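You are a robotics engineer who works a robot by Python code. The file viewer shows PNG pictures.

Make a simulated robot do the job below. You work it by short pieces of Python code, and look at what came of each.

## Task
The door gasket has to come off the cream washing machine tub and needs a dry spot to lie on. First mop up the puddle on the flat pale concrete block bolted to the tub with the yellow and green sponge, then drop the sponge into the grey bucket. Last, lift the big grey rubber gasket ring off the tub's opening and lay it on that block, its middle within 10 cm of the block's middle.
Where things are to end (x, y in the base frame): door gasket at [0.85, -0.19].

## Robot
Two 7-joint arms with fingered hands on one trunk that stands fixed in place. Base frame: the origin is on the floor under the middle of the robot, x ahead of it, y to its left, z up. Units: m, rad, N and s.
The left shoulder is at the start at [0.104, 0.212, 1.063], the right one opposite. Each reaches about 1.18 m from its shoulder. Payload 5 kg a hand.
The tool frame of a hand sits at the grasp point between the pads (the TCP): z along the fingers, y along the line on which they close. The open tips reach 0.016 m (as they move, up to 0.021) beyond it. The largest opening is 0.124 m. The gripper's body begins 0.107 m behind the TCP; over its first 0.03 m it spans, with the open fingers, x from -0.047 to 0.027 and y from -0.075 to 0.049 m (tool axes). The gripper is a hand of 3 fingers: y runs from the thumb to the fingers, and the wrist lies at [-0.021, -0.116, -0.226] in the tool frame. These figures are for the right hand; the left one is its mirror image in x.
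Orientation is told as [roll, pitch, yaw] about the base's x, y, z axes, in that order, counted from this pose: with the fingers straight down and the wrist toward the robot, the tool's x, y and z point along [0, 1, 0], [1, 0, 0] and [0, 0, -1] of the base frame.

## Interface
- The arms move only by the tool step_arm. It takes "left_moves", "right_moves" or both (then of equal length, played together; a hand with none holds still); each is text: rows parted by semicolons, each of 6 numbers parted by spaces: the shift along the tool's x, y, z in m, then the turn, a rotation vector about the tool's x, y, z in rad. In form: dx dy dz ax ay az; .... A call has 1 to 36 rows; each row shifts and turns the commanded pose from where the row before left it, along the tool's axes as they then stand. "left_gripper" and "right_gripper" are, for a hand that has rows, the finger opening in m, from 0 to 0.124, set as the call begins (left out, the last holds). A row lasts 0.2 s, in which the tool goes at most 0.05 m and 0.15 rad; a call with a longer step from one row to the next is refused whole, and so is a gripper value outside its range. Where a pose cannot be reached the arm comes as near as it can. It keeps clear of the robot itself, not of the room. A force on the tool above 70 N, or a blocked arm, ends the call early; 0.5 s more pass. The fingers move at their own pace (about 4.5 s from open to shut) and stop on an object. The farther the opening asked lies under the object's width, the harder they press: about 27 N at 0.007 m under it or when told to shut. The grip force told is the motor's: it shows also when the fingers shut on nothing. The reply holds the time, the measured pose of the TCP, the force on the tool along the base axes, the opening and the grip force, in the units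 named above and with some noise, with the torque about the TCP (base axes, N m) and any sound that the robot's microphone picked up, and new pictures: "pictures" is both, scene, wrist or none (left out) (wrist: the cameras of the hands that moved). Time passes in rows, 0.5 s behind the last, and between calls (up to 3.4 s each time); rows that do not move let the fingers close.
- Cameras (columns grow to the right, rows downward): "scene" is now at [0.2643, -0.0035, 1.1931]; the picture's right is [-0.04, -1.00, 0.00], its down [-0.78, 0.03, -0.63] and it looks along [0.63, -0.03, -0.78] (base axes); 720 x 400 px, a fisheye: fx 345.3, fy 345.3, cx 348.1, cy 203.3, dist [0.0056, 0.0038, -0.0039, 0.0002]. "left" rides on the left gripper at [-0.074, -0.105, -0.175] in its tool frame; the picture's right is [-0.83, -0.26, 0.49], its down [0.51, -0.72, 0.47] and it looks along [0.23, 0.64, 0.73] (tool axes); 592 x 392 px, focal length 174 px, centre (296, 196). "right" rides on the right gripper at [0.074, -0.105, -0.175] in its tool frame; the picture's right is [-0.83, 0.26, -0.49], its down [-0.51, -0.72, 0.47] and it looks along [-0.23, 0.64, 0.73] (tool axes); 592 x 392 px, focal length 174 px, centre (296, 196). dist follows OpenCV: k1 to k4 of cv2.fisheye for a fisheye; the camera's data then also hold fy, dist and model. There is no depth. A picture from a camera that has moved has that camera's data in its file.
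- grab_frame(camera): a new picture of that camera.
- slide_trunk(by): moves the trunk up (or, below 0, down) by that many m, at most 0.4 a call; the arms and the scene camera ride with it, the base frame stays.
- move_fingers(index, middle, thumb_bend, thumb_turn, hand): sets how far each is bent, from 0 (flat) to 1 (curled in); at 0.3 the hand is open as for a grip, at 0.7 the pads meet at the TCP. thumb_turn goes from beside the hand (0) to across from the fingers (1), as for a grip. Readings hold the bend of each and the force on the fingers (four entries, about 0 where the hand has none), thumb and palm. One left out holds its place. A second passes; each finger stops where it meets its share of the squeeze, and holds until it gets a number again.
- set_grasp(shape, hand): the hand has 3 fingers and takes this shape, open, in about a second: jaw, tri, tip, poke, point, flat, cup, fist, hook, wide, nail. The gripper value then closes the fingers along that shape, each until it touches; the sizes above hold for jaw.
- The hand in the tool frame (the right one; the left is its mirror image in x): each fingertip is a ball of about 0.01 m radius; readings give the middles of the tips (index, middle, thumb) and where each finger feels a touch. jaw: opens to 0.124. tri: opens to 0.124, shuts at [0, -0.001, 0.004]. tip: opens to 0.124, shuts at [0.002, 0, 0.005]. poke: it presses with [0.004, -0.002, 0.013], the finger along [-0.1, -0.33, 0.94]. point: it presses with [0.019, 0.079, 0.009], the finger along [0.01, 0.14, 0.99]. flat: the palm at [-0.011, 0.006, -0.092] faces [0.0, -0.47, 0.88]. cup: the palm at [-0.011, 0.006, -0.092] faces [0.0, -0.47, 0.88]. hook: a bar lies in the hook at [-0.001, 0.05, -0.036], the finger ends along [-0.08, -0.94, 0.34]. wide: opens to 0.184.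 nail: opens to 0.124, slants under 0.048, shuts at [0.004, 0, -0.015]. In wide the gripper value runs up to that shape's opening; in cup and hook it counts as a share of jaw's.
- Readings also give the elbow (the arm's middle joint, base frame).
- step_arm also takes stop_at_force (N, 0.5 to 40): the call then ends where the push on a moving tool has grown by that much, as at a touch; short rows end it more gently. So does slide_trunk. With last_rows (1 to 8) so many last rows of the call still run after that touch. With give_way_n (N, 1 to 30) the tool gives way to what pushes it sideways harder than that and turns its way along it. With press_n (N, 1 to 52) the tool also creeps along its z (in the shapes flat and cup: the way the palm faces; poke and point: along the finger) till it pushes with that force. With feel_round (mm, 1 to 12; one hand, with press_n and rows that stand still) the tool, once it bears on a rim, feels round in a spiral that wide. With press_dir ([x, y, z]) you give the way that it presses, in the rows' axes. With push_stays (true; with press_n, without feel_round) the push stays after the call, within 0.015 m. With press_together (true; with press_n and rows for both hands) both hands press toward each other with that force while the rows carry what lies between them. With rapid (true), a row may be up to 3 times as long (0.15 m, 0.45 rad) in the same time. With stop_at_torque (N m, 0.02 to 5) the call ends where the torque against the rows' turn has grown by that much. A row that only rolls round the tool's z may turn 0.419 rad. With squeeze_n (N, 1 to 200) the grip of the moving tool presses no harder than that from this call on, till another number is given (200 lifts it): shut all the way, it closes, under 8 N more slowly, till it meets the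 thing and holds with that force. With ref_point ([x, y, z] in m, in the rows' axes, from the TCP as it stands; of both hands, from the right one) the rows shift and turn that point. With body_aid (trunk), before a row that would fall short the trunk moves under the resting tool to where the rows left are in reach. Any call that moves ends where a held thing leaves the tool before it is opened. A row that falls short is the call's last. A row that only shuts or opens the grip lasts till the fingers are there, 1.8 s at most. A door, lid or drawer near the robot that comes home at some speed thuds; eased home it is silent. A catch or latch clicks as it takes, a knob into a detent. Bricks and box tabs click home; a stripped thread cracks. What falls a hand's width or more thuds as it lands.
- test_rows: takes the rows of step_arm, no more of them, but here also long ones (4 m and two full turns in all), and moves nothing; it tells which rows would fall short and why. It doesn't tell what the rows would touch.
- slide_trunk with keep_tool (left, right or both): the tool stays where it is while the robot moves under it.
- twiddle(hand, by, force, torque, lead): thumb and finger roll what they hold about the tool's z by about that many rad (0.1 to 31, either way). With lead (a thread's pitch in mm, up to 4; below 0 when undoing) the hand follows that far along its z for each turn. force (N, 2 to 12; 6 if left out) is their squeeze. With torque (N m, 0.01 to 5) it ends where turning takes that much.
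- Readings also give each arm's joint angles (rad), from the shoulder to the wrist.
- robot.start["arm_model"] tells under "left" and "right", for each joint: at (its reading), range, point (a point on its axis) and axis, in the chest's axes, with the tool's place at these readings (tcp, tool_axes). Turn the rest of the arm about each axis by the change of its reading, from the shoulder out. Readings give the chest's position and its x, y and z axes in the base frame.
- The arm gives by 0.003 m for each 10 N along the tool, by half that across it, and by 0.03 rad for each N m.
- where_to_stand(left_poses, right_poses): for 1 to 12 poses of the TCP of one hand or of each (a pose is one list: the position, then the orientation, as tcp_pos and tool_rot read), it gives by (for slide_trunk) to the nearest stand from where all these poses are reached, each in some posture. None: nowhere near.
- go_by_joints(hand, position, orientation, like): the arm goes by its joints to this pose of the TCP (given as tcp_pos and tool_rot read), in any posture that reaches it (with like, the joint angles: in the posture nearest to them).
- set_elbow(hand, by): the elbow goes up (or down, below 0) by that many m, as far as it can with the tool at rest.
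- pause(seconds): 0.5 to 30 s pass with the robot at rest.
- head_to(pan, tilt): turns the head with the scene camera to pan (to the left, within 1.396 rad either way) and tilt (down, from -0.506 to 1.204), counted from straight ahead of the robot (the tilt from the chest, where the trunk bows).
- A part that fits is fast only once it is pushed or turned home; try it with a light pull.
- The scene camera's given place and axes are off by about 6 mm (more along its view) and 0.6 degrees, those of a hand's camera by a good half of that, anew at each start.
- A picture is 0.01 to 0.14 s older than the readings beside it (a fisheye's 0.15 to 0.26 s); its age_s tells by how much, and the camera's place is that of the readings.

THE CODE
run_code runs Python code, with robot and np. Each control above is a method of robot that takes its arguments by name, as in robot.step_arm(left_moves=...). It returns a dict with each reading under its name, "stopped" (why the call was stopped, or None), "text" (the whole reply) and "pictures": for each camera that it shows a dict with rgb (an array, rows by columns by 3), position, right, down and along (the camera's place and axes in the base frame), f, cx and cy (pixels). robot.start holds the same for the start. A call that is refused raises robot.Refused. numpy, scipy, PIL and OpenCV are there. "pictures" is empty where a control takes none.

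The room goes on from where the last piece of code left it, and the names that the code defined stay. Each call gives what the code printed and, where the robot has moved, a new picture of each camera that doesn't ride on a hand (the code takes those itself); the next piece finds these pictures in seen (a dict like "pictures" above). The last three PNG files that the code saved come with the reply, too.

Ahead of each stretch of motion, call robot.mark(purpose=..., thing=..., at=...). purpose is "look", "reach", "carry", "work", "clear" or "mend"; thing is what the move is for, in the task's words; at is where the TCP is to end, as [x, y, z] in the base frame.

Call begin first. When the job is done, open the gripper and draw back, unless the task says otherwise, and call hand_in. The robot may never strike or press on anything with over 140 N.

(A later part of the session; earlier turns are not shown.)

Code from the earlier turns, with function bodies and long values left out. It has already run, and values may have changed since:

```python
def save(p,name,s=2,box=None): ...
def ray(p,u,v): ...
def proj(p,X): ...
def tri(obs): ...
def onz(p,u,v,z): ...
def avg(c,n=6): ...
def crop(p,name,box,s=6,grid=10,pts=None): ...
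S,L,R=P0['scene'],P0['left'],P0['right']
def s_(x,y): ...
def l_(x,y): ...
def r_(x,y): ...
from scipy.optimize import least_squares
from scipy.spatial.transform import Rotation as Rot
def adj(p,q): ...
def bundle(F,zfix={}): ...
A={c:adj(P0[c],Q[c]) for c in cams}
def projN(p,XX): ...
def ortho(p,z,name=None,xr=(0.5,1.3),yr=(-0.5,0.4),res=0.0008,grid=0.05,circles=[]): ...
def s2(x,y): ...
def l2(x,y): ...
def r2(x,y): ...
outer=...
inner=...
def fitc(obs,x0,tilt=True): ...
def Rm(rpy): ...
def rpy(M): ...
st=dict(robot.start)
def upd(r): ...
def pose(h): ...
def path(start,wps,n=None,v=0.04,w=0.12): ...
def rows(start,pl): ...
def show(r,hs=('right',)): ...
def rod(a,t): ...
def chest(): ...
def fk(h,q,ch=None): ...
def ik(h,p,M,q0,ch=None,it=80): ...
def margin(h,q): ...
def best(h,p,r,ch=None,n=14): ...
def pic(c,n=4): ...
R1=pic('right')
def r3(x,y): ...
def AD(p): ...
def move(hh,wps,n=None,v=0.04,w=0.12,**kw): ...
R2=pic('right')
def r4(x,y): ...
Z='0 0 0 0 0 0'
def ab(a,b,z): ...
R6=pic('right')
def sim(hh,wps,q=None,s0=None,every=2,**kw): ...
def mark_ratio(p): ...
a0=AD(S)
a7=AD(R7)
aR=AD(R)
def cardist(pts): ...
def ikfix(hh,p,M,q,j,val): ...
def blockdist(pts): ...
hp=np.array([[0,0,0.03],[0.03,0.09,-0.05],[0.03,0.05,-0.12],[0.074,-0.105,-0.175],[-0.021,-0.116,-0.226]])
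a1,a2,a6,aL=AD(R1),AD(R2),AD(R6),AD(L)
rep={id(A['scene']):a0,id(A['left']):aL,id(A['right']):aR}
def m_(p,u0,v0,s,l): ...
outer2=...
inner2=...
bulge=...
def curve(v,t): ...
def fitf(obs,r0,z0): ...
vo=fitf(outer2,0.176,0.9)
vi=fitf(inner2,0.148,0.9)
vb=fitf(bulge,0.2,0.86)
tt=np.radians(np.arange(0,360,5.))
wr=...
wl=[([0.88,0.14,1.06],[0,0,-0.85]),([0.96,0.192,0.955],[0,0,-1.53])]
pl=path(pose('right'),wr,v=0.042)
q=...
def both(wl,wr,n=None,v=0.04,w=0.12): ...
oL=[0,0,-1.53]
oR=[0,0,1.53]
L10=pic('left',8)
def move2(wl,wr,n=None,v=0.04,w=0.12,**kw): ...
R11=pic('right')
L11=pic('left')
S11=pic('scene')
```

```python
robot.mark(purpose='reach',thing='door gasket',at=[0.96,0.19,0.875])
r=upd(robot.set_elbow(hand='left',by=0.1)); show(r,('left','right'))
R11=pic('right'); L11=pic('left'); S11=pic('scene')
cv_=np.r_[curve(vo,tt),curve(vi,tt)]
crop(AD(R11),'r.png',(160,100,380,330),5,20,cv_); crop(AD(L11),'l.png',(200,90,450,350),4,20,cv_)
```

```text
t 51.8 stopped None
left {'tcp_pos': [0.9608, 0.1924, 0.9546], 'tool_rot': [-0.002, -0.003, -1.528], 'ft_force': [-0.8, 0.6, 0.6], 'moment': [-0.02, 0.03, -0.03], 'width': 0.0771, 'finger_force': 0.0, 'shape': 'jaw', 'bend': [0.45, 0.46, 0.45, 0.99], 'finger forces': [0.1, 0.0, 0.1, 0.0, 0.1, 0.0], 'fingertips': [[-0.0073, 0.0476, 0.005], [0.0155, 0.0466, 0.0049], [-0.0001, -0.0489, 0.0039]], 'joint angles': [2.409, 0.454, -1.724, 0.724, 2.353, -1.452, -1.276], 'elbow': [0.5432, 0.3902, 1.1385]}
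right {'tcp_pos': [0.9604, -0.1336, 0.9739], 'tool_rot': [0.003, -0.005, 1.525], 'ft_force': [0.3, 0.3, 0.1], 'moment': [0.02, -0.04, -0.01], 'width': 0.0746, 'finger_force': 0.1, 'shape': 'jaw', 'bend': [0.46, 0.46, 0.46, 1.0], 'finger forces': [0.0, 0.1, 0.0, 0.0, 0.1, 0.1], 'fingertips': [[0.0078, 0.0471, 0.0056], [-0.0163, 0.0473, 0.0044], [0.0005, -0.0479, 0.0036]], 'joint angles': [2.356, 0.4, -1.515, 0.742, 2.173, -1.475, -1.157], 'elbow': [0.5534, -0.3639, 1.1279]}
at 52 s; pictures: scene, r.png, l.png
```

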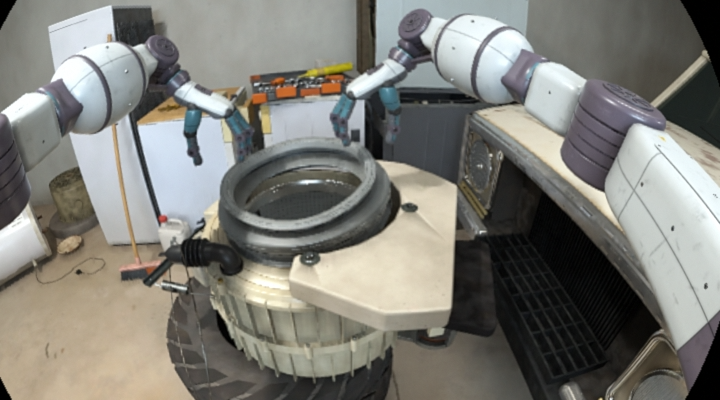

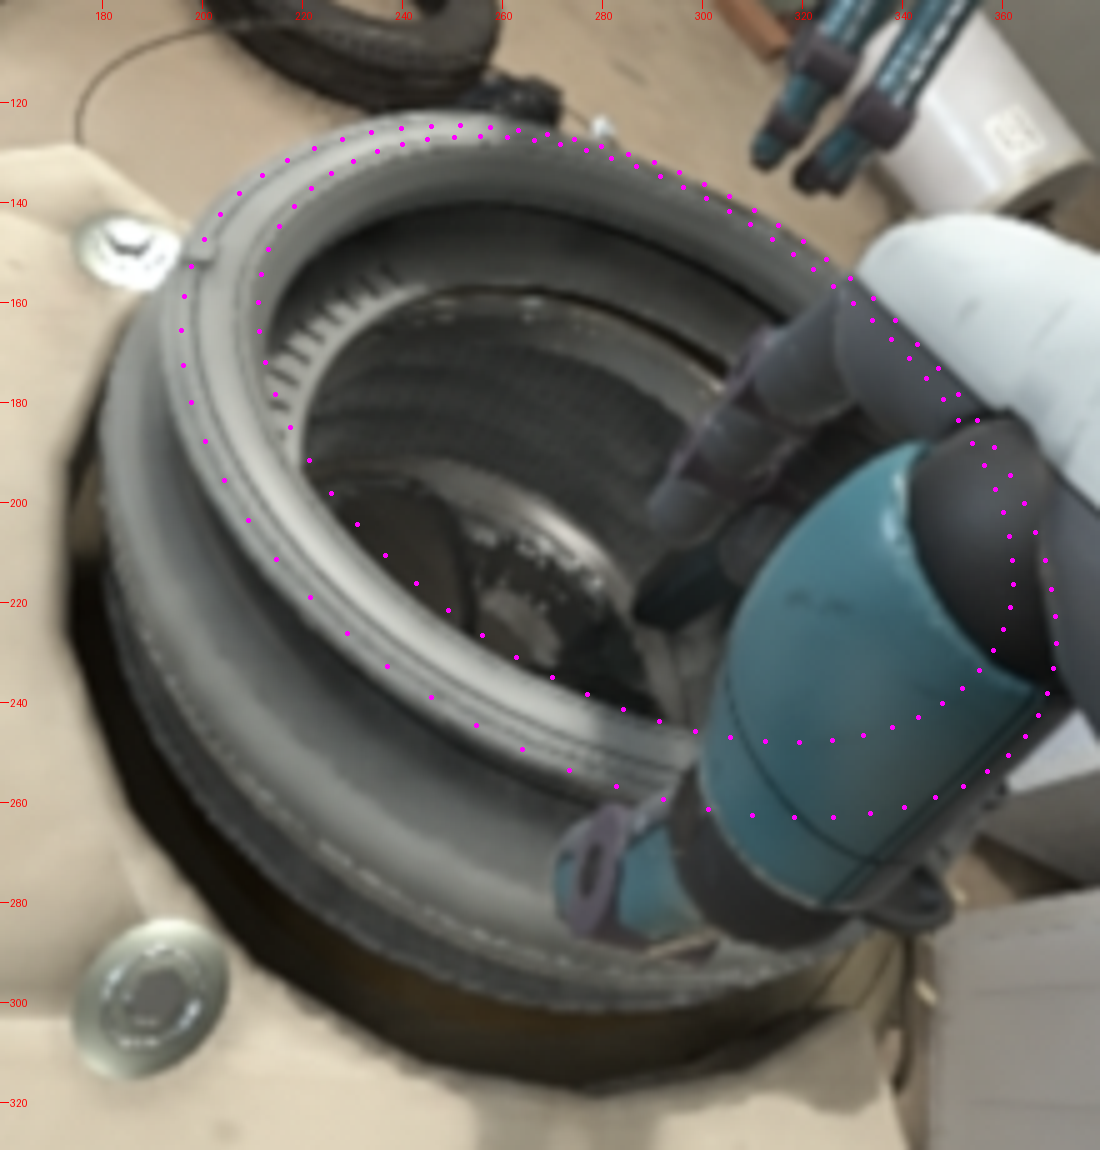

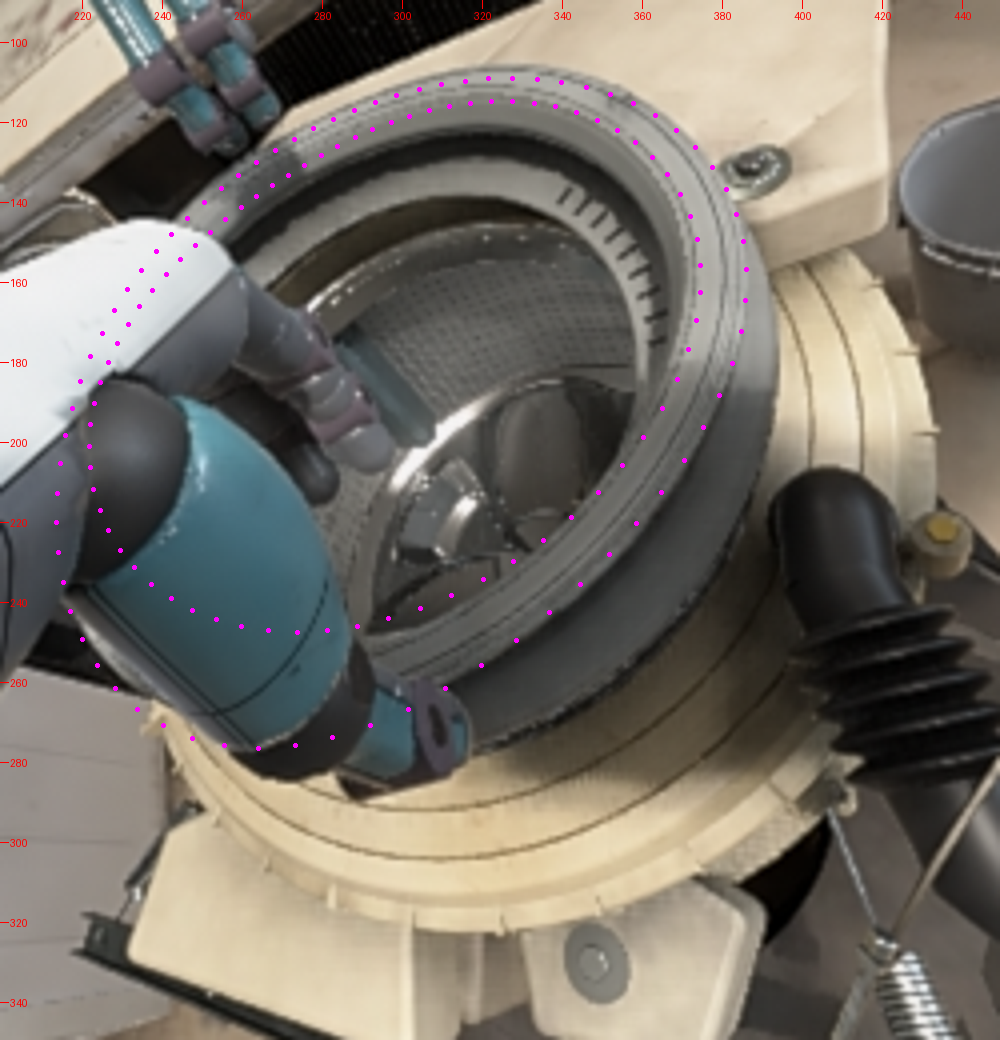

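```python
ar,al=AD(R11),AD(L11)
outer3=outer2+m_(ar,160,100,5,[(850,272),(720,188),(590,135),(450,110),(320,132),(220,198),(165,300),(175,430),(240,555),(350,665),(470,745),(590,800)])+m_(al,200,90,4,[(190,208),(280,135),(390,85),(510,66),(620,88),(700,145),(745,240),(735,370),(680,480),(600,565),(520,630),(440,678)])
inner3=inner2+m_(ar,160,100,5,[(268,380),(290,455),(345,535),(440,620),(550,682),(660,722)])+m_(al,200,90,4,[(682,290),(665,380),(620,465),(550,545),(470,598),(390,632)])
vo=fitf(outer3,0.176,0.9); vi=fitf(inner3,0.148,0.9)
for d in range(0,360,15):
    t=np.radians([d]); print(d,curve(vo,t)[0].round(3),curve(vi,t)[0].round(3))
seam=m_(ar,160,100,5,[(150,640),(250,775),(400,895),(560,960),(720,978)])+m_(a6,0,0,4,[(50,903),(300,875),(550,826),(850,715),(980,620)])+m_(a7,100,0,5,[(350,210),(470,262),(620,315),(820,355),(980,330)])+m_(a1,0,70,4,[(832,490),(832,620),(790,760),(690,890),(500,1055)])+m_(al,200,90,4,[(530,725),(620,670),(700,585),(745,505)])+m_(a0,220,0,6,[(300,655),(420,677),(620,668),(850,590)])+m_(aL,260,130,7,[(1030,480),(1040,600),(985,770)])
vs=fitf(seam,0.2,0.86)
for d in range(0,360,45):
    t=np.radians([d]); print(d,curve(vs,t)[0].round(3))
```

```text
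1.548254999057118 mm [ 0.1869  0.0139  0.0116  0.011   0.0081  0.0003  0.0025  0.8947  0.0108 -0.0199 -0.0038 -0.0037  0.0008 -0.0022]
1.2454256674473054 mm [ 0.1572  0.0043  0.0099  0.006   0.0031 -0.0013 -0.0012  0.8999  0.0201 -0.0149  0.0059  0.001   0.0021 -0.002 ]
0 [1.172 0.02  0.902] [1.126 0.02  0.928]
15 [1.171 0.077 0.894] [1.123 0.064 0.921]
30 [1.15  0.13  0.887] [1.107 0.105 0.912]
45 [1.112 0.172 0.882] [1.08  0.14  0.902]
60 [1.063 0.198 0.881] [1.044 0.166 0.893]
75 [1.01  0.208 0.881] [1.003 0.18  0.886]
90 [0.96  0.205 0.881] [0.96  0.182 0.881]
105 [0.914 0.193 0.88 ] [0.919 0.173 0.878]
120 [0.871 0.174 0.878] [0.882 0.156 0.875]
135 [0.833 0.147 0.876] [0.85  0.13  0.874]
150 [0.803 0.111 0.874] [0.824 0.099 0.875]
165 [0.783 0.068 0.875] [0.806 0.061 0.878]
180 [0.776 0.02  0.879] [0.8   0.02  0.884]
195 [ 0.784 -0.027  0.885] [ 0.806 -0.021  0.89 ]
210 [ 0.805 -0.07   0.892] [ 0.825 -0.058  0.896]
225 [ 0.836 -0.104  0.9  ] [ 0.854 -0.086  0.9  ]
240 [ 0.874 -0.129  0.906] [ 0.888 -0.105  0.903]
255 [ 0.916 -0.143  0.912] [ 0.923 -0.116  0.905]
270 [ 0.96  -0.147  0.916] [ 0.96  -0.12   0.907]
285 [ 1.003 -0.142  0.92 ] [ 0.997 -0.117  0.911]
300 [ 1.046 -0.128  0.922] [ 1.033 -0.107  0.917]
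315 [ 1.086 -0.106  0.921] [ 1.067 -0.087  0.923]
330 [ 1.124 -0.075  0.917] [ 1.096 -0.059  0.929]
345 [ 1.154 -0.032  0.911] [ 1.117 -0.022  0.931]
1.4082492635913655 mm [ 0.2021  0.0119 -0.0041  0.0019  0.0019  0.     -0.0003  0.8428 -0.0007 -0.0296 -0.004   0.0002 -0.0004  0.0006]
0 [1.176 0.02  0.838]
45 [1.108 0.168 0.822]
90 [0.96  0.216 0.816]
135 [0.827 0.153 0.822]
180 [0.768 0.02  0.84 ]
225 [ 0.819 -0.121  0.864]
270 [ 0.96  -0.184  0.877]
315 [ 1.11  -0.13   0.863]
at 52 s; pictures: none, as the robot has not moved
```

```python
robot.mark(purpose='reach',thing='door gasket',at=[0.964,-0.132,0.906])
oL=[0,0,-1.46]; oR=[0,0,1.55]
r=move2([([0.965,0.191,0.868],oL)],[([0.964,-0.132,0.906],oR)],v=0.02)
R12=pic('right'); L12=pic('left'); S12=pic('scene')
crop(R12,'r.png',(180,130,380,330),4,20); crop(L12,'l.png',(210,130,410,330),4,20); crop(S12,'s.png',(170,100,440,280),5,20)
```

```text
t 53.6 stopped None
left {'tcp_pos': [0.9644, 0.1924, 0.8688], 'tool_rot': [-0.002, 0.002, -1.464], 'ft_force': [0.5, 1.0, 0.7], 'moment': [0.02, 0.06, -0.01], 'width': 0.0771, 'finger_force': 0.0, 'shape': 'jaw', 'bend': [0.45, 0.46, 0.45, 0.99], 'finger forces': [0.0, 0.0, 0.1, 0.0, 0.1, 0.1], 'fingertips': [[-0.0073, 0.0476, 0.005], [0.0155, 0.0466, 0.0049], [-0.0001, -0.0489, 0.0039]], 'joint angles': [2.323, 0.487, -1.747, 0.794, 2.335, -1.311, -1.257], 'elbow': [0.5403, 0.4028, 1.0997]}
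right {'tcp_pos': [0.9632, -0.1335, 0.9067], 'tool_rot': [-0.009, 0.008, 1.554], 'ft_force': [1.1, -0.1, -0.8], 'moment': [-0.01, -0.01, 0.0], 'width': 0.0746, 'finger_force': 0.0, 'shape': 'jaw', 'bend': [0.46, 0.46, 0.46, 1.0], 'finger forces': [0.1, 0.1, 0.0, 0.0, 0.1, 0.0], 'fingertips': [[0.0078, 0.0471, 0.0056], [-0.0163, 0.0473, 0.0044], [0.0005, -0.0479, 0.0036]], 'joint angles': [2.278, 0.405, -1.508, 0.759, 2.138, -1.424, -1.213], 'elbow': [0.5579, -0.368, 1.0905]}
['t: 53.6', "left joints allow a turn about the tool's z of: [0.349, -3.665]", "right joints allow a turn about the tool's z of: [3.665, -0.349]"]
at 54 s; pictures: scene, r.png, l.png, s.png
```

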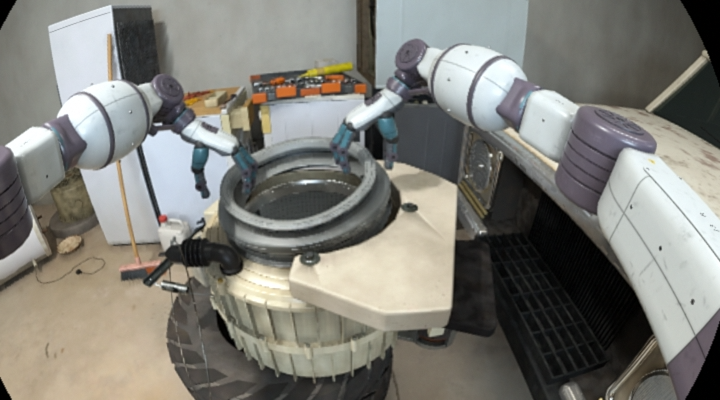

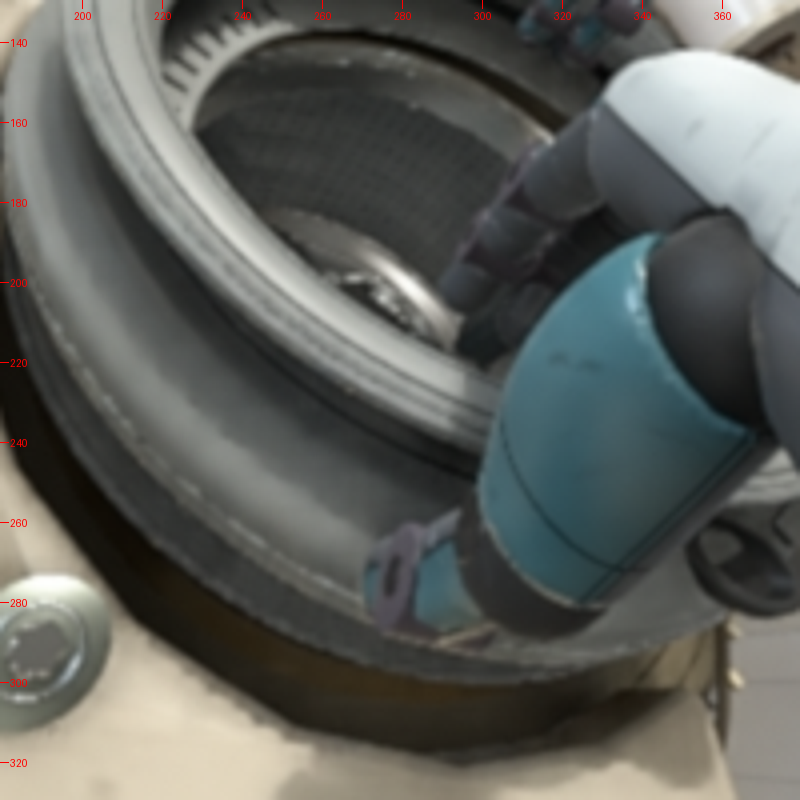

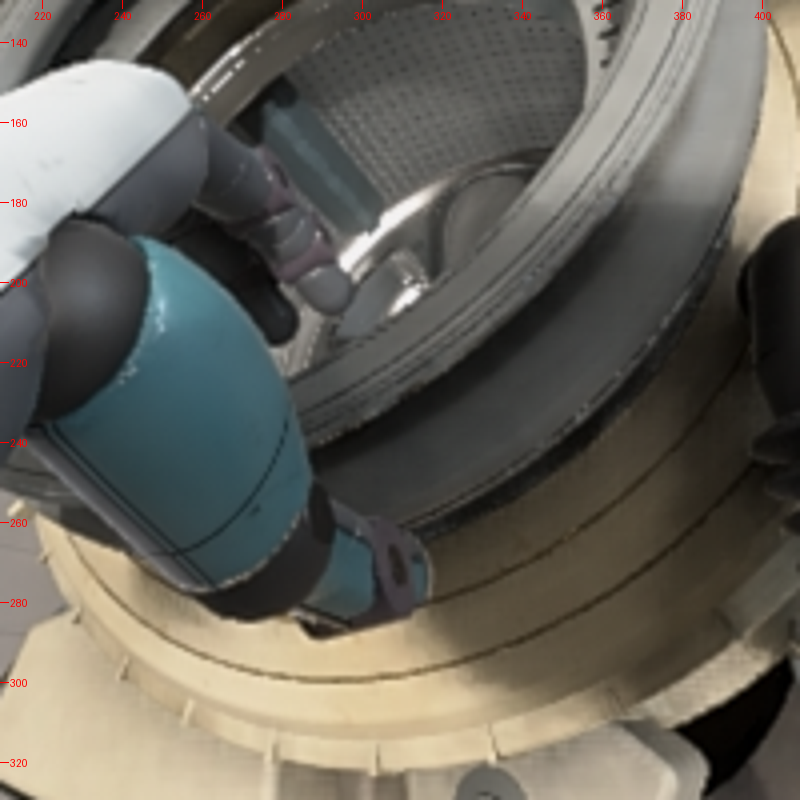

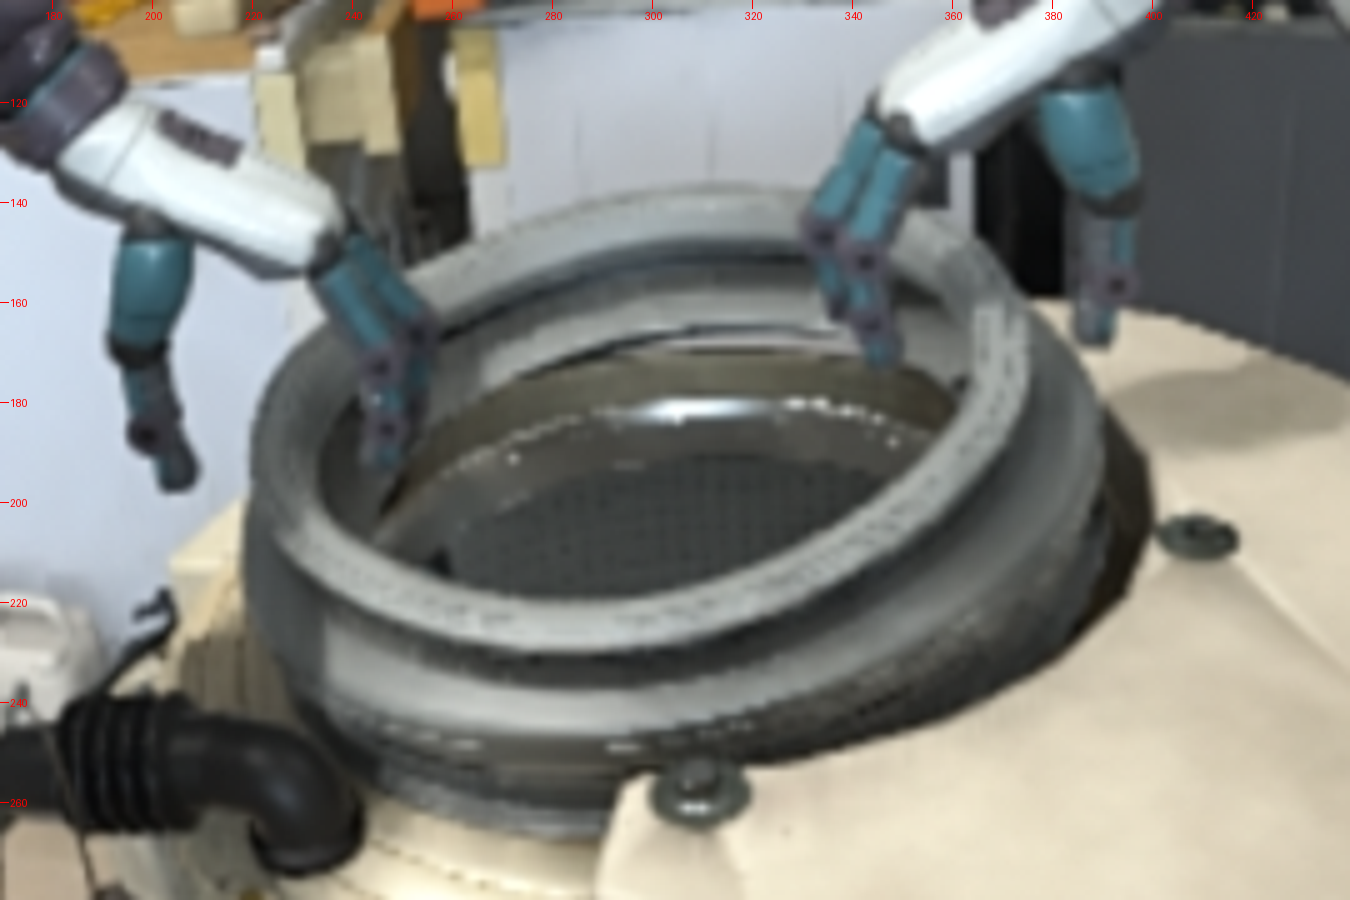

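```python
r=upd(robot.step_arm(left_moves=Z,right_moves=Z,left_gripper=0.0,right_gripper=0.0,squeeze_n=200)); show(r,('left','right'))
def three():
    global Rn,Ln,Sn
    Rn=pic('right'); Ln=pic('left'); Sn=pic('scene')
    crop(Rn,'r.png',(120,70,420,370),3,20); crop(Ln,'l.png',(170,70,470,370),3,20); crop(Sn,'s.png',(170,50,520,340),4,20)
three()
```

```text
t 57.0 stopped None
left {'tcp_pos': [0.964, 0.1907, 0.8694], 'tool_rot': [-0.003, -0.01, -1.468], 'ft_force': [0.2, -4.0, 0.6], 'mean force': [0.6, -2.23, 0.19], 'moment': [-0.43, -0.03, -0.08], 'width': 0.0175, 'finger_force': 26.8, 'shape': 'jaw', 'bend': [0.61, 0.6, 0.65, 1.0], 'finger forces': [0.0, 0.0, 0.0, 0.0, 0.1, 0.1], 'fingertips': [[-0.0095, 0.0222, 0.0057], [0.0163, 0.023, 0.0055], [-0.0011, -0.0085, 0.0014]], 'joint angles': [2.321, 0.487, -1.742, 0.794, 2.342, -1.311, -1.262], 'elbow': [0.5412, 0.4061, 1.1014]}
right {'tcp_pos': [0.9642, -0.1293, 0.9093], 'tool_rot': [-0.006, -0.012, 1.556], 'ft_force': [1.4, 6.3, 2.0], 'mean force': [0.34, 1.73, 0.38], 'moment': [0.47, 0.0, 0.01], 'width': 0.0076, 'finger_force': 26.8, 'shape': 'jaw', 'bend': [0.65, 0.65, 0.66, 1.0], 'finger forces': [0.0, 0.0, 0.1, 0.1, 0.1, 0.0], 'fingertips': [[0.0086, 0.0136, 0.0062], [-0.0155, 0.0158, 0.0075], [0.0007, -0.0087, 0.0016]], 'joint angles': [2.274, 0.405, -1.499, 0.757, 2.15, -1.424, -1.22], 'elbow': [0.5546, -0.3684, 1.088]}
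at 57 s; pictures: scene, r.png, l.png, s.png
```

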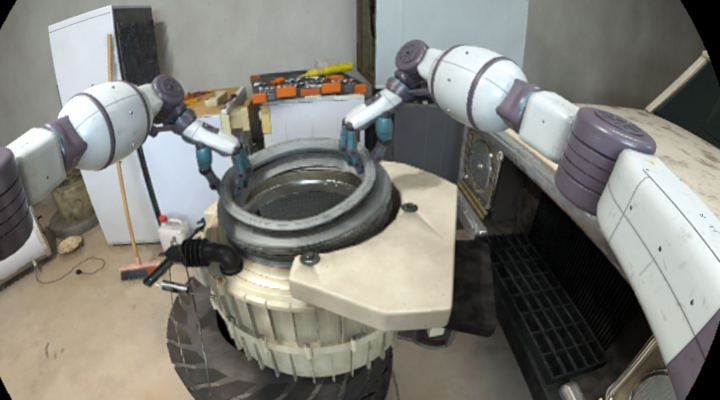

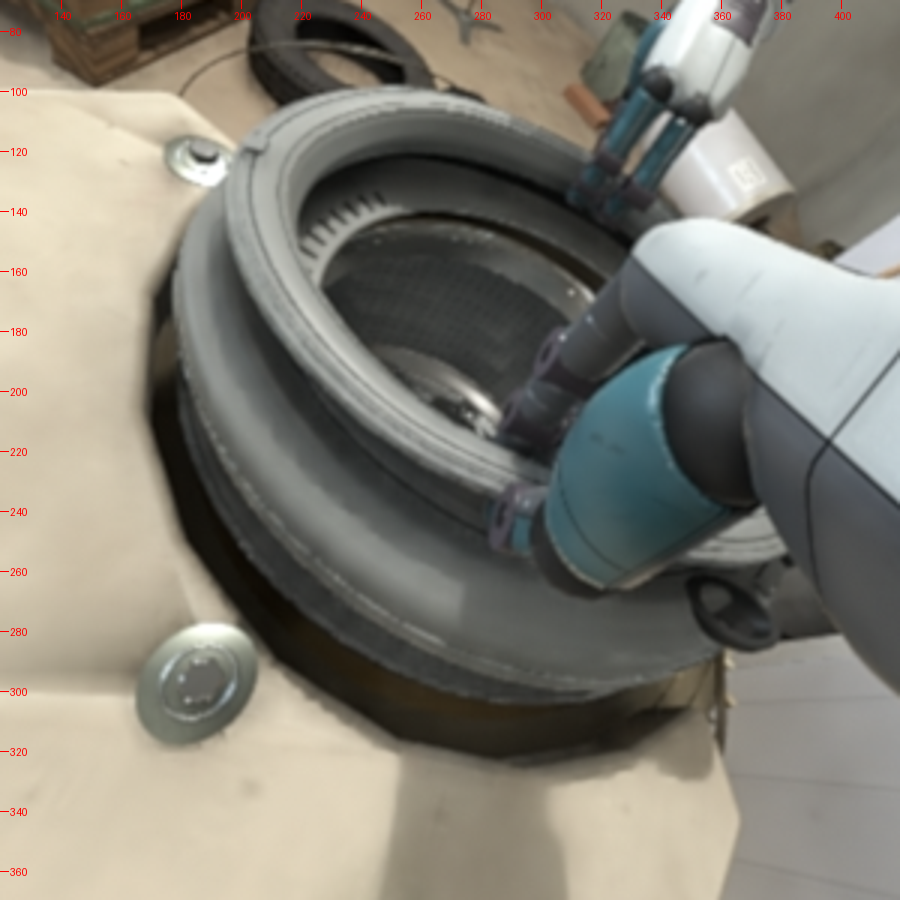

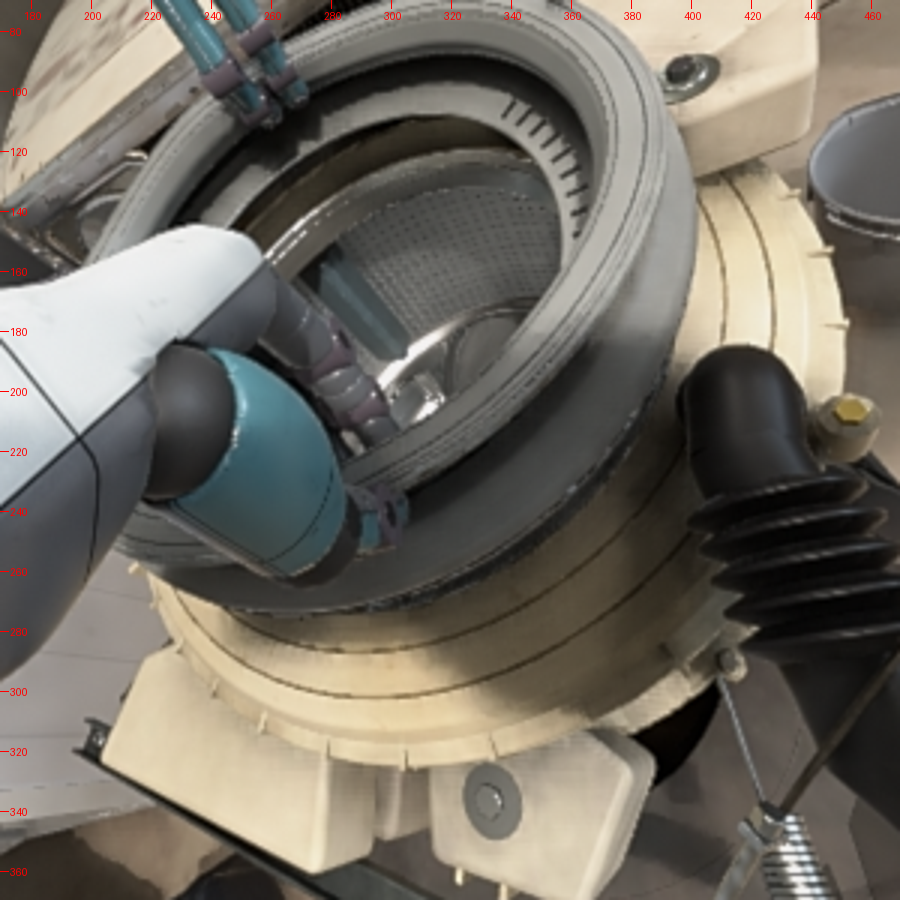

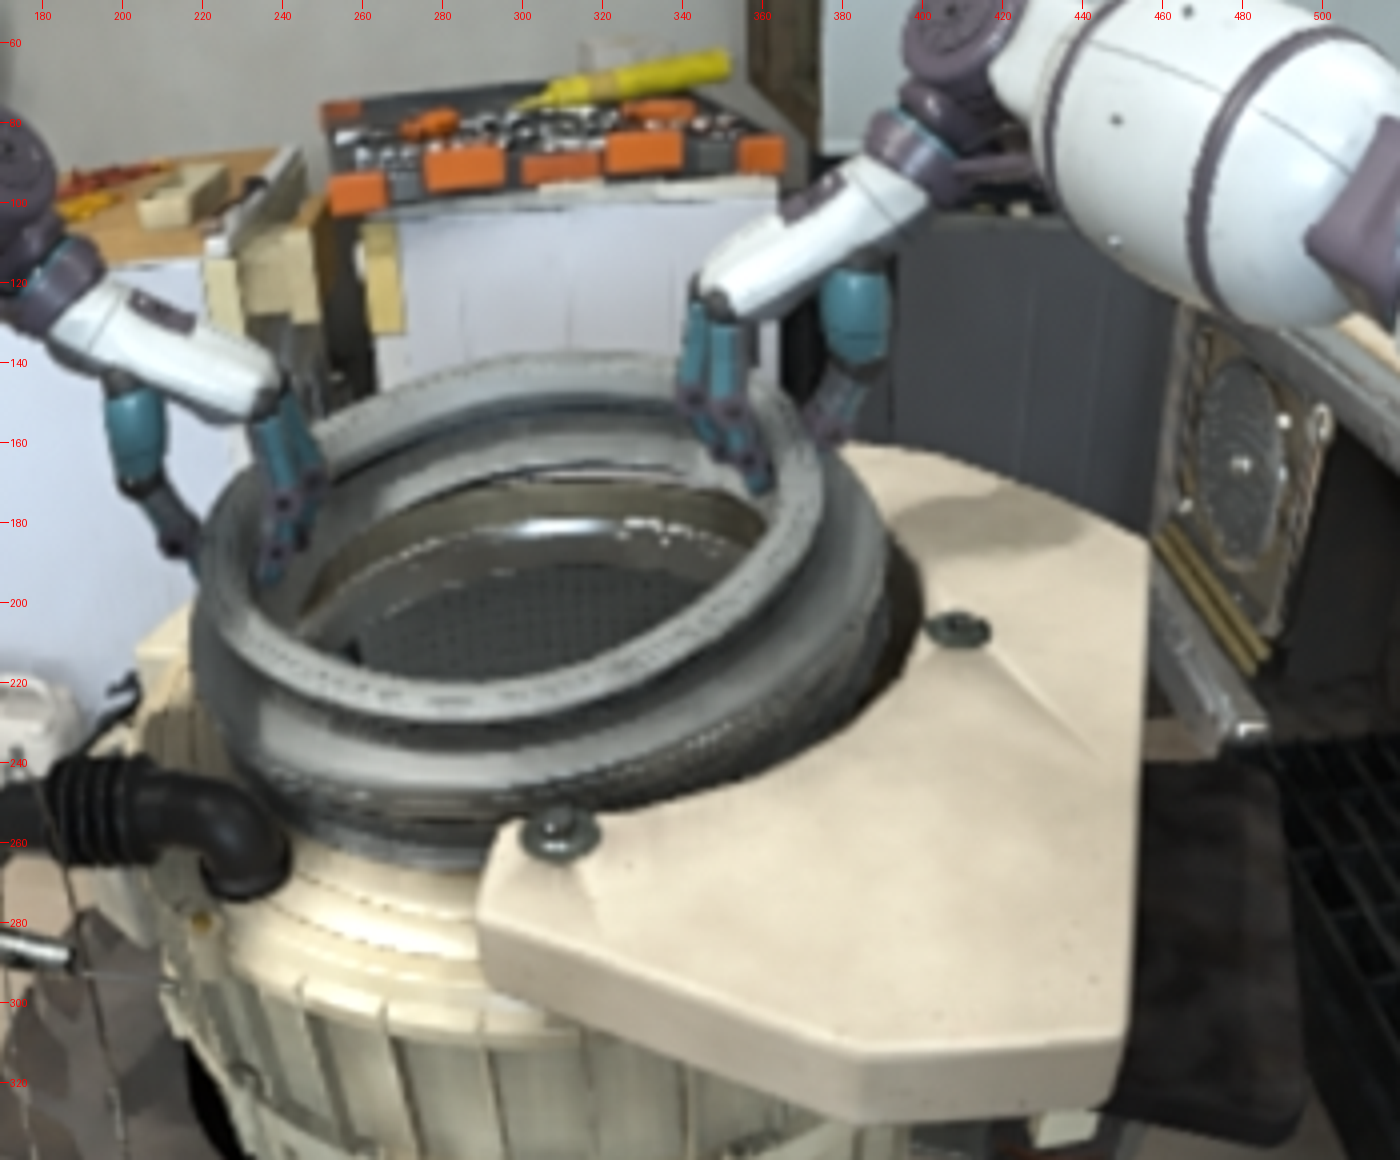

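```python
def shift2(dl,dr=None,**kw):
    dr=dl if dr is None else dr
    pl_,Ml=pose('left'); pr_,Mr=pose('right')
    return move2([(pl_+d,Ml) for d in dl],[(pr_+d,Mr) for d in dr],**kw)
robot.mark(purpose='carry',thing='door gasket',at=[0.964,-0.13,1.02])
r=shift2([[0,0,0.11]],v=0.012,stop_at_force=22)
three()
```

```text
t 62.0 stopped None
left {'tcp_pos': [0.9659, 0.1892, 0.9765], 'tool_rot': [-0.003, -0.008, -1.46], 'ft_force': [0.4, -3.3, -2.0], 'moment': [-0.48, 0.01, -0.05], 'width': 0.0167, 'finger_force': 26.9, 'shape': 'jaw', 'bend': [0.61, 0.6, 0.77, 1.0], 'finger forces': [0.0, 0.1, 0.0, 0.0, 0.1, 0.1], 'fingertips': [[-0.0105, 0.022, 0.0061], [0.016, 0.024, 0.0062], [-0.0015, -0.0076, 0.0006]], 'joint angles': [2.435, 0.454, -1.73, 0.726, 2.356, -1.428, -1.208], 'elbow': [0.5415, 0.3883, 1.1526]}
right {'tcp_pos': [0.9643, -0.1303, 1.0157], 'tool_rot': [-0.004, -0.01, 1.556], 'ft_force': [-0.2, 2.7, -3.5], 'moment': [0.44, 0.03, 0.07], 'width': 0.0075, 'finger_force': 27.4, 'shape': 'jaw', 'bend': [0.65, 0.65, 0.66, 1.0], 'finger forces': [0.0, 0.0, 0.0, 0.0, 0.0, 0.0], 'fingertips': [[0.0086, 0.0136, 0.0062], [-0.0155, 0.0158, 0.0075], [0.0013, -0.0089, 0.0016]], 'joint angles': [2.402, 0.34, -1.508, 0.625, 2.192, -1.553, -1.206], 'elbow': [0.56, -0.3373, 1.1459]}
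['t: 62.0', "left joints allow a turn about the tool's z of: [0.349, -3.491]", "right joints allow a turn about the tool's z of: [3.491, -0.175]"]
at 62 s; pictures: scene, r.png, l.png, s.png
```

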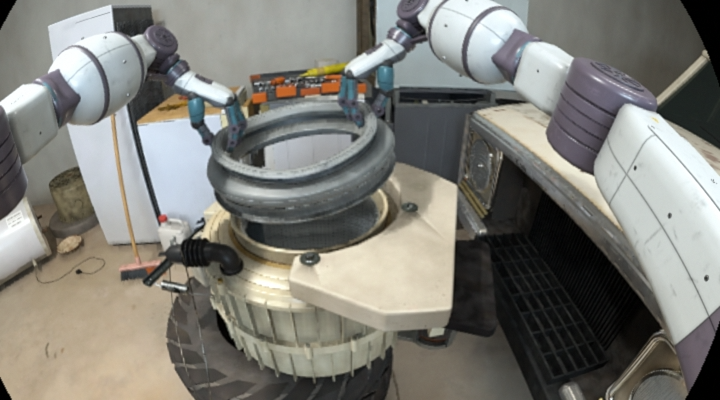

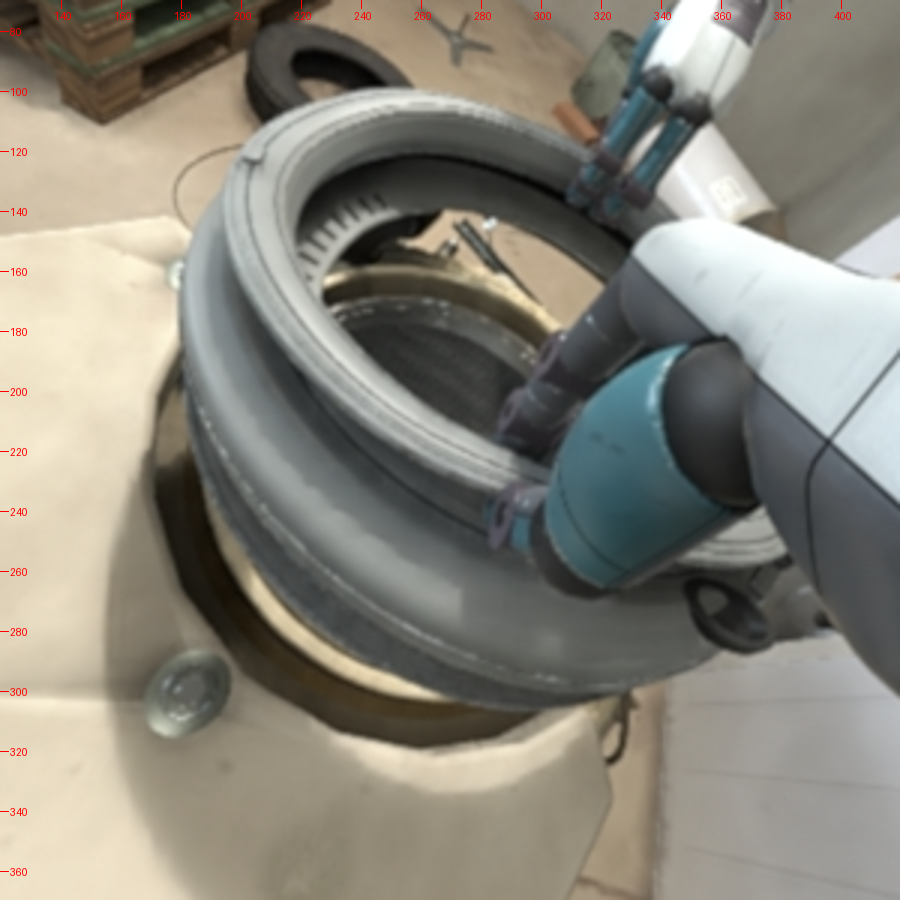

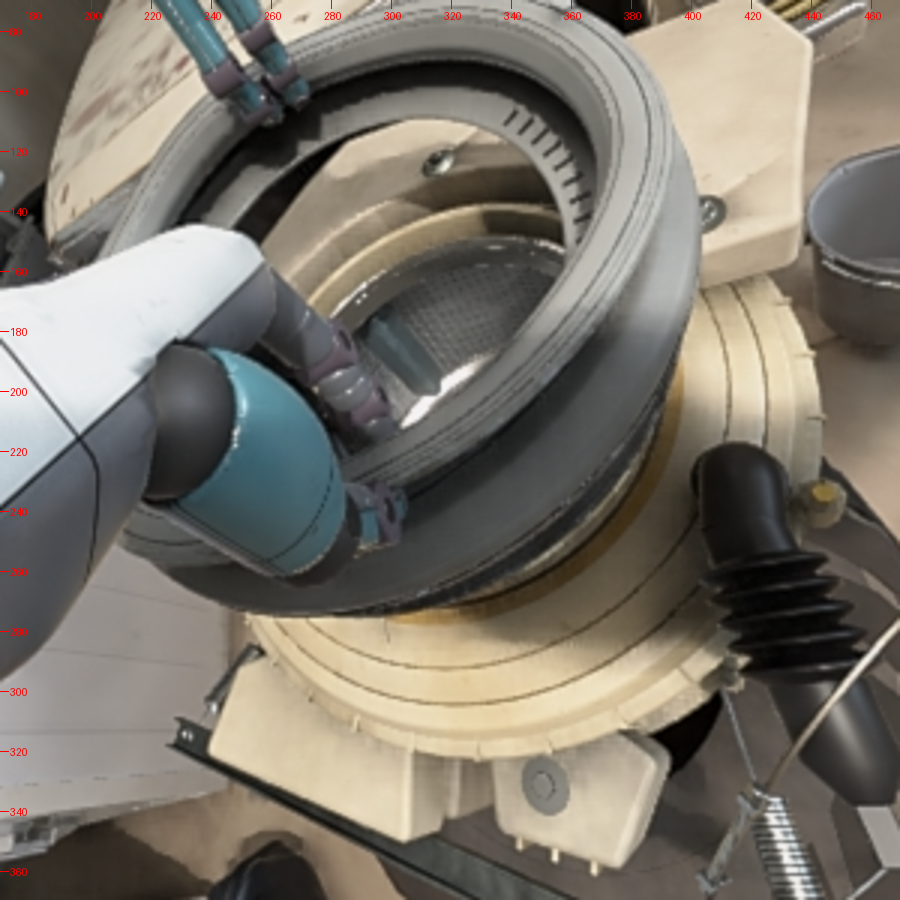

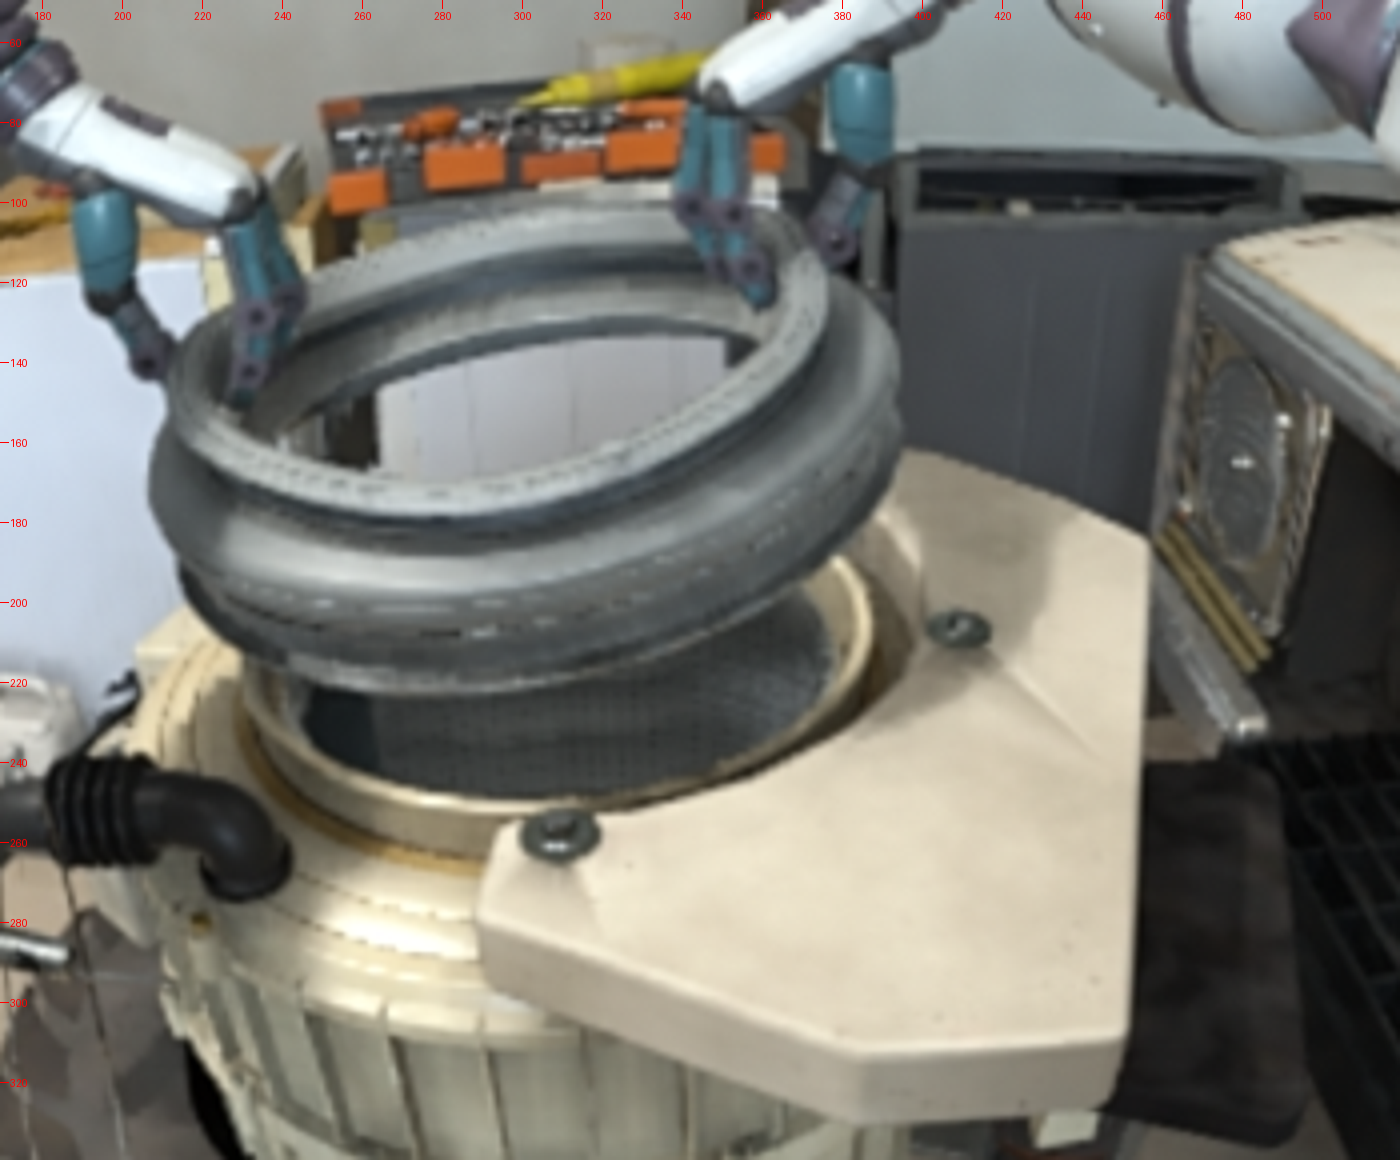

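```python
an=AD(Sn)
def oncyl(p,u,v,c,rad,far=False):
    o_,d=ray(p,u,v); e=o_[:2]-c; a_=d[:2]@d[:2]; b_=e@d[:2]; D=b_*b_-a_*(e@e-rad*rad)
    return o_+d*(-b_+(1 if far else -1)*np.sqrt(max(D,0)))/a_
for rad in (0.185,0.195):
    print(rad)
    for o_ in m_(an,170,50,4,[(185,590),(250,660),(400,697),(550,690),(700,635),(830,560),(895,470)]): print('  near',oncyl(*o_,np.array([0.976,0.012]),rad))
    for o_ in m_(an,170,50,4,[(300,420),(380,385),(550,340),(720,337)]): print('  far',oncyl(*o_,np.array([0.976,0.012]),rad-0.008,True))
lip=m_(an,170,50,4,[(248,690),(320,765),(450,803),(600,803),(750,765),(840,690),(865,620),(845,570)])+m_(AD(Ln),170,70,3,[(315,303),(380,235),(460,207),(540,208)])+m_(AD(Rn),120,70,3,[(340,272),(430,268),(510,295)])
print(fitc(lip,[0.98,0.01,0.79,0.17,.01,.01],False))
```

```text
0.185
  near [0.9141 0.2044 0.8768]
  near [0.8701 0.1637 0.8572]
  near [0.8031 0.0779 0.8734]
  near [0.7911 0.0076 0.8798]
  near [ 0.8068 -0.0628  0.8939]
  near [ 0.8638 -0.1351  0.8971]
  near [ 0.9227 -0.1819  0.917 ]
  far [1.075  0.1587 0.9041]
  far [1.1223 0.1116 0.9053]
  far [ 1.1525 -0.0019  0.918 ]
  far [ 1.1036 -0.1106  0.9314]
0.195
  near [0.9141 0.2044 0.8768]
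  near [0.8455 0.1569 0.8726]
  near [0.7919 0.0762 0.8809]
  near [0.7811 0.0074 0.8866]
  near [ 0.7954 -0.0615  0.901 ]
  near [ 0.8428 -0.1304  0.9089]
  near [ 0.9227 -0.1819  0.917 ]
  far [1.0885 0.1614 0.8987]
  far [1.1333 0.1131 0.9011]
  far [ 1.1625 -0.0019  0.9144]
  far [ 1.1158 -0.1122  0.927 ]
(array([0.9769, 0.0062, 0.8105, 0.1852, 0.01  , 0.01  ]), array([ 0.2,  0.1, -0.3, -0.2,  1. , -0.4, -0.1, -0.2, -1.3,  1.9,  0.6, -0.6, -0.4, -0.3,  0.6]))
at 62 s; pictures: none, as the robot has not moved
```

```python
pl_,Ml=pose('left'); pr_,Mr=pose('right'); cen=np.array([0.975,0.018,(pl_[2]+pr_[2])/2-0.045])
def rigid(c,f):
    Rr=Rot.from_rotvec(f*np.array([0.115,0.08,0])).as_matrix(); c=np.array(c)
    return (c+Rr@(pl_-cen),Rr@Ml),(c+Rr@(pr_-cen),Rr@Mr)
W=[rigid([0.935,-0.05,cen[2]+0.005],0.6),rigid([0.865,-0.165,cen[2]-0.01],1),rigid([0.848,-0.193,0.905],1)]
Wl=[a for a,_ in W]; Wr=[a for _,a in W]
print(cen,Wl[-1][0],Wr[-1][0])
t=robot.test_rows(**both(Wl,Wr,v=0.02,w=0.05))['text']; print(t)
if t.startswith('every'):
    robot.mark(purpose='carry',thing='door gasket',at=[float(Wr[-1][0][0]),float(Wr[-1][0][1]),0.928])
    r=move2(Wl,Wr,v=0.02,w=0.05); three()
```

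```text
[0.975  0.018  0.9511] [ 0.8417 -0.0259  0.9505] [ 0.8418 -0.3478  0.9528]
every row is in reach
left fingertips at the last pose, as now bent (base frame): [[0.832, -0.046, 0.942], [0.857, -0.044, 0.939], [0.838, -0.017, 0.95]]
right fingertips at the last pose, as now bent (base frame): [[0.832, -0.335, 0.953], [0.857, -0.333, 0.951], [0.839, -0.358, 0.955]]
t 65.6 stopped None
left {'tcp_pos': [0.8407, -0.0261, 0.9504], 'tool_rot': [-0.063, 0.109, -1.464], 'ft_force': [-0.4, -2.8, -2.3], 'moment': [-0.45, 0.02, -0.03], 'width': 0.0162, 'finger_force': 26.8, 'shape': 'jaw', 'bend': [0.61, 0.61, 0.77, 1.0], 'finger forces': [0.0, 0.0, 0.0, 0.0, 0.1, 0.0], 'fingertips': [[-0.0105, 0.022, 0.0061], [0.016, 0.024, 0.0062], [-0.0015, -0.0076, 0.0006]], 'joint angles': [2.529, 0.403, -1.829, 1.267, 2.271, -1.147, -0.712], 'elbow': [0.5382, 0.3674, 1.1943]}
right {'tcp_pos': [0.843, -0.3478, 0.9557], 'tool_rot': [0.073, -0.122, 1.553], 'ft_force': [0.5, 3.6, -4.2], 'moment': [0.41, 0.01, 0.02], 'width': 0.007, 'finger_force': 27.6, 'shape': 'jaw', 'bend': [0.65, 0.65, 0.66, 1.0], 'finger forces': [0.0, 0.0, 0.1, 0.1, 0.0, 0.0], 'fingertips': [[0.0086, 0.0136, 0.0062], [-0.0158, 0.0151, 0.0071], [0.0013, -0.0089, 0.0016]], 'joint angles': [2.29, 0.855, -1.454, 1.073, 2.29, -1.588, -1.241], 'elbow': [0.4425, -0.5504, 1.0907]}
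['t: 65.6', "left joints allow a turn about the tool's z of: [1.222, -3.491]", "right joints allow a turn about the tool's z of: [4.189, -0.698]"]
at 66 s; pictures: scene, r.png, l.png, s.png
```

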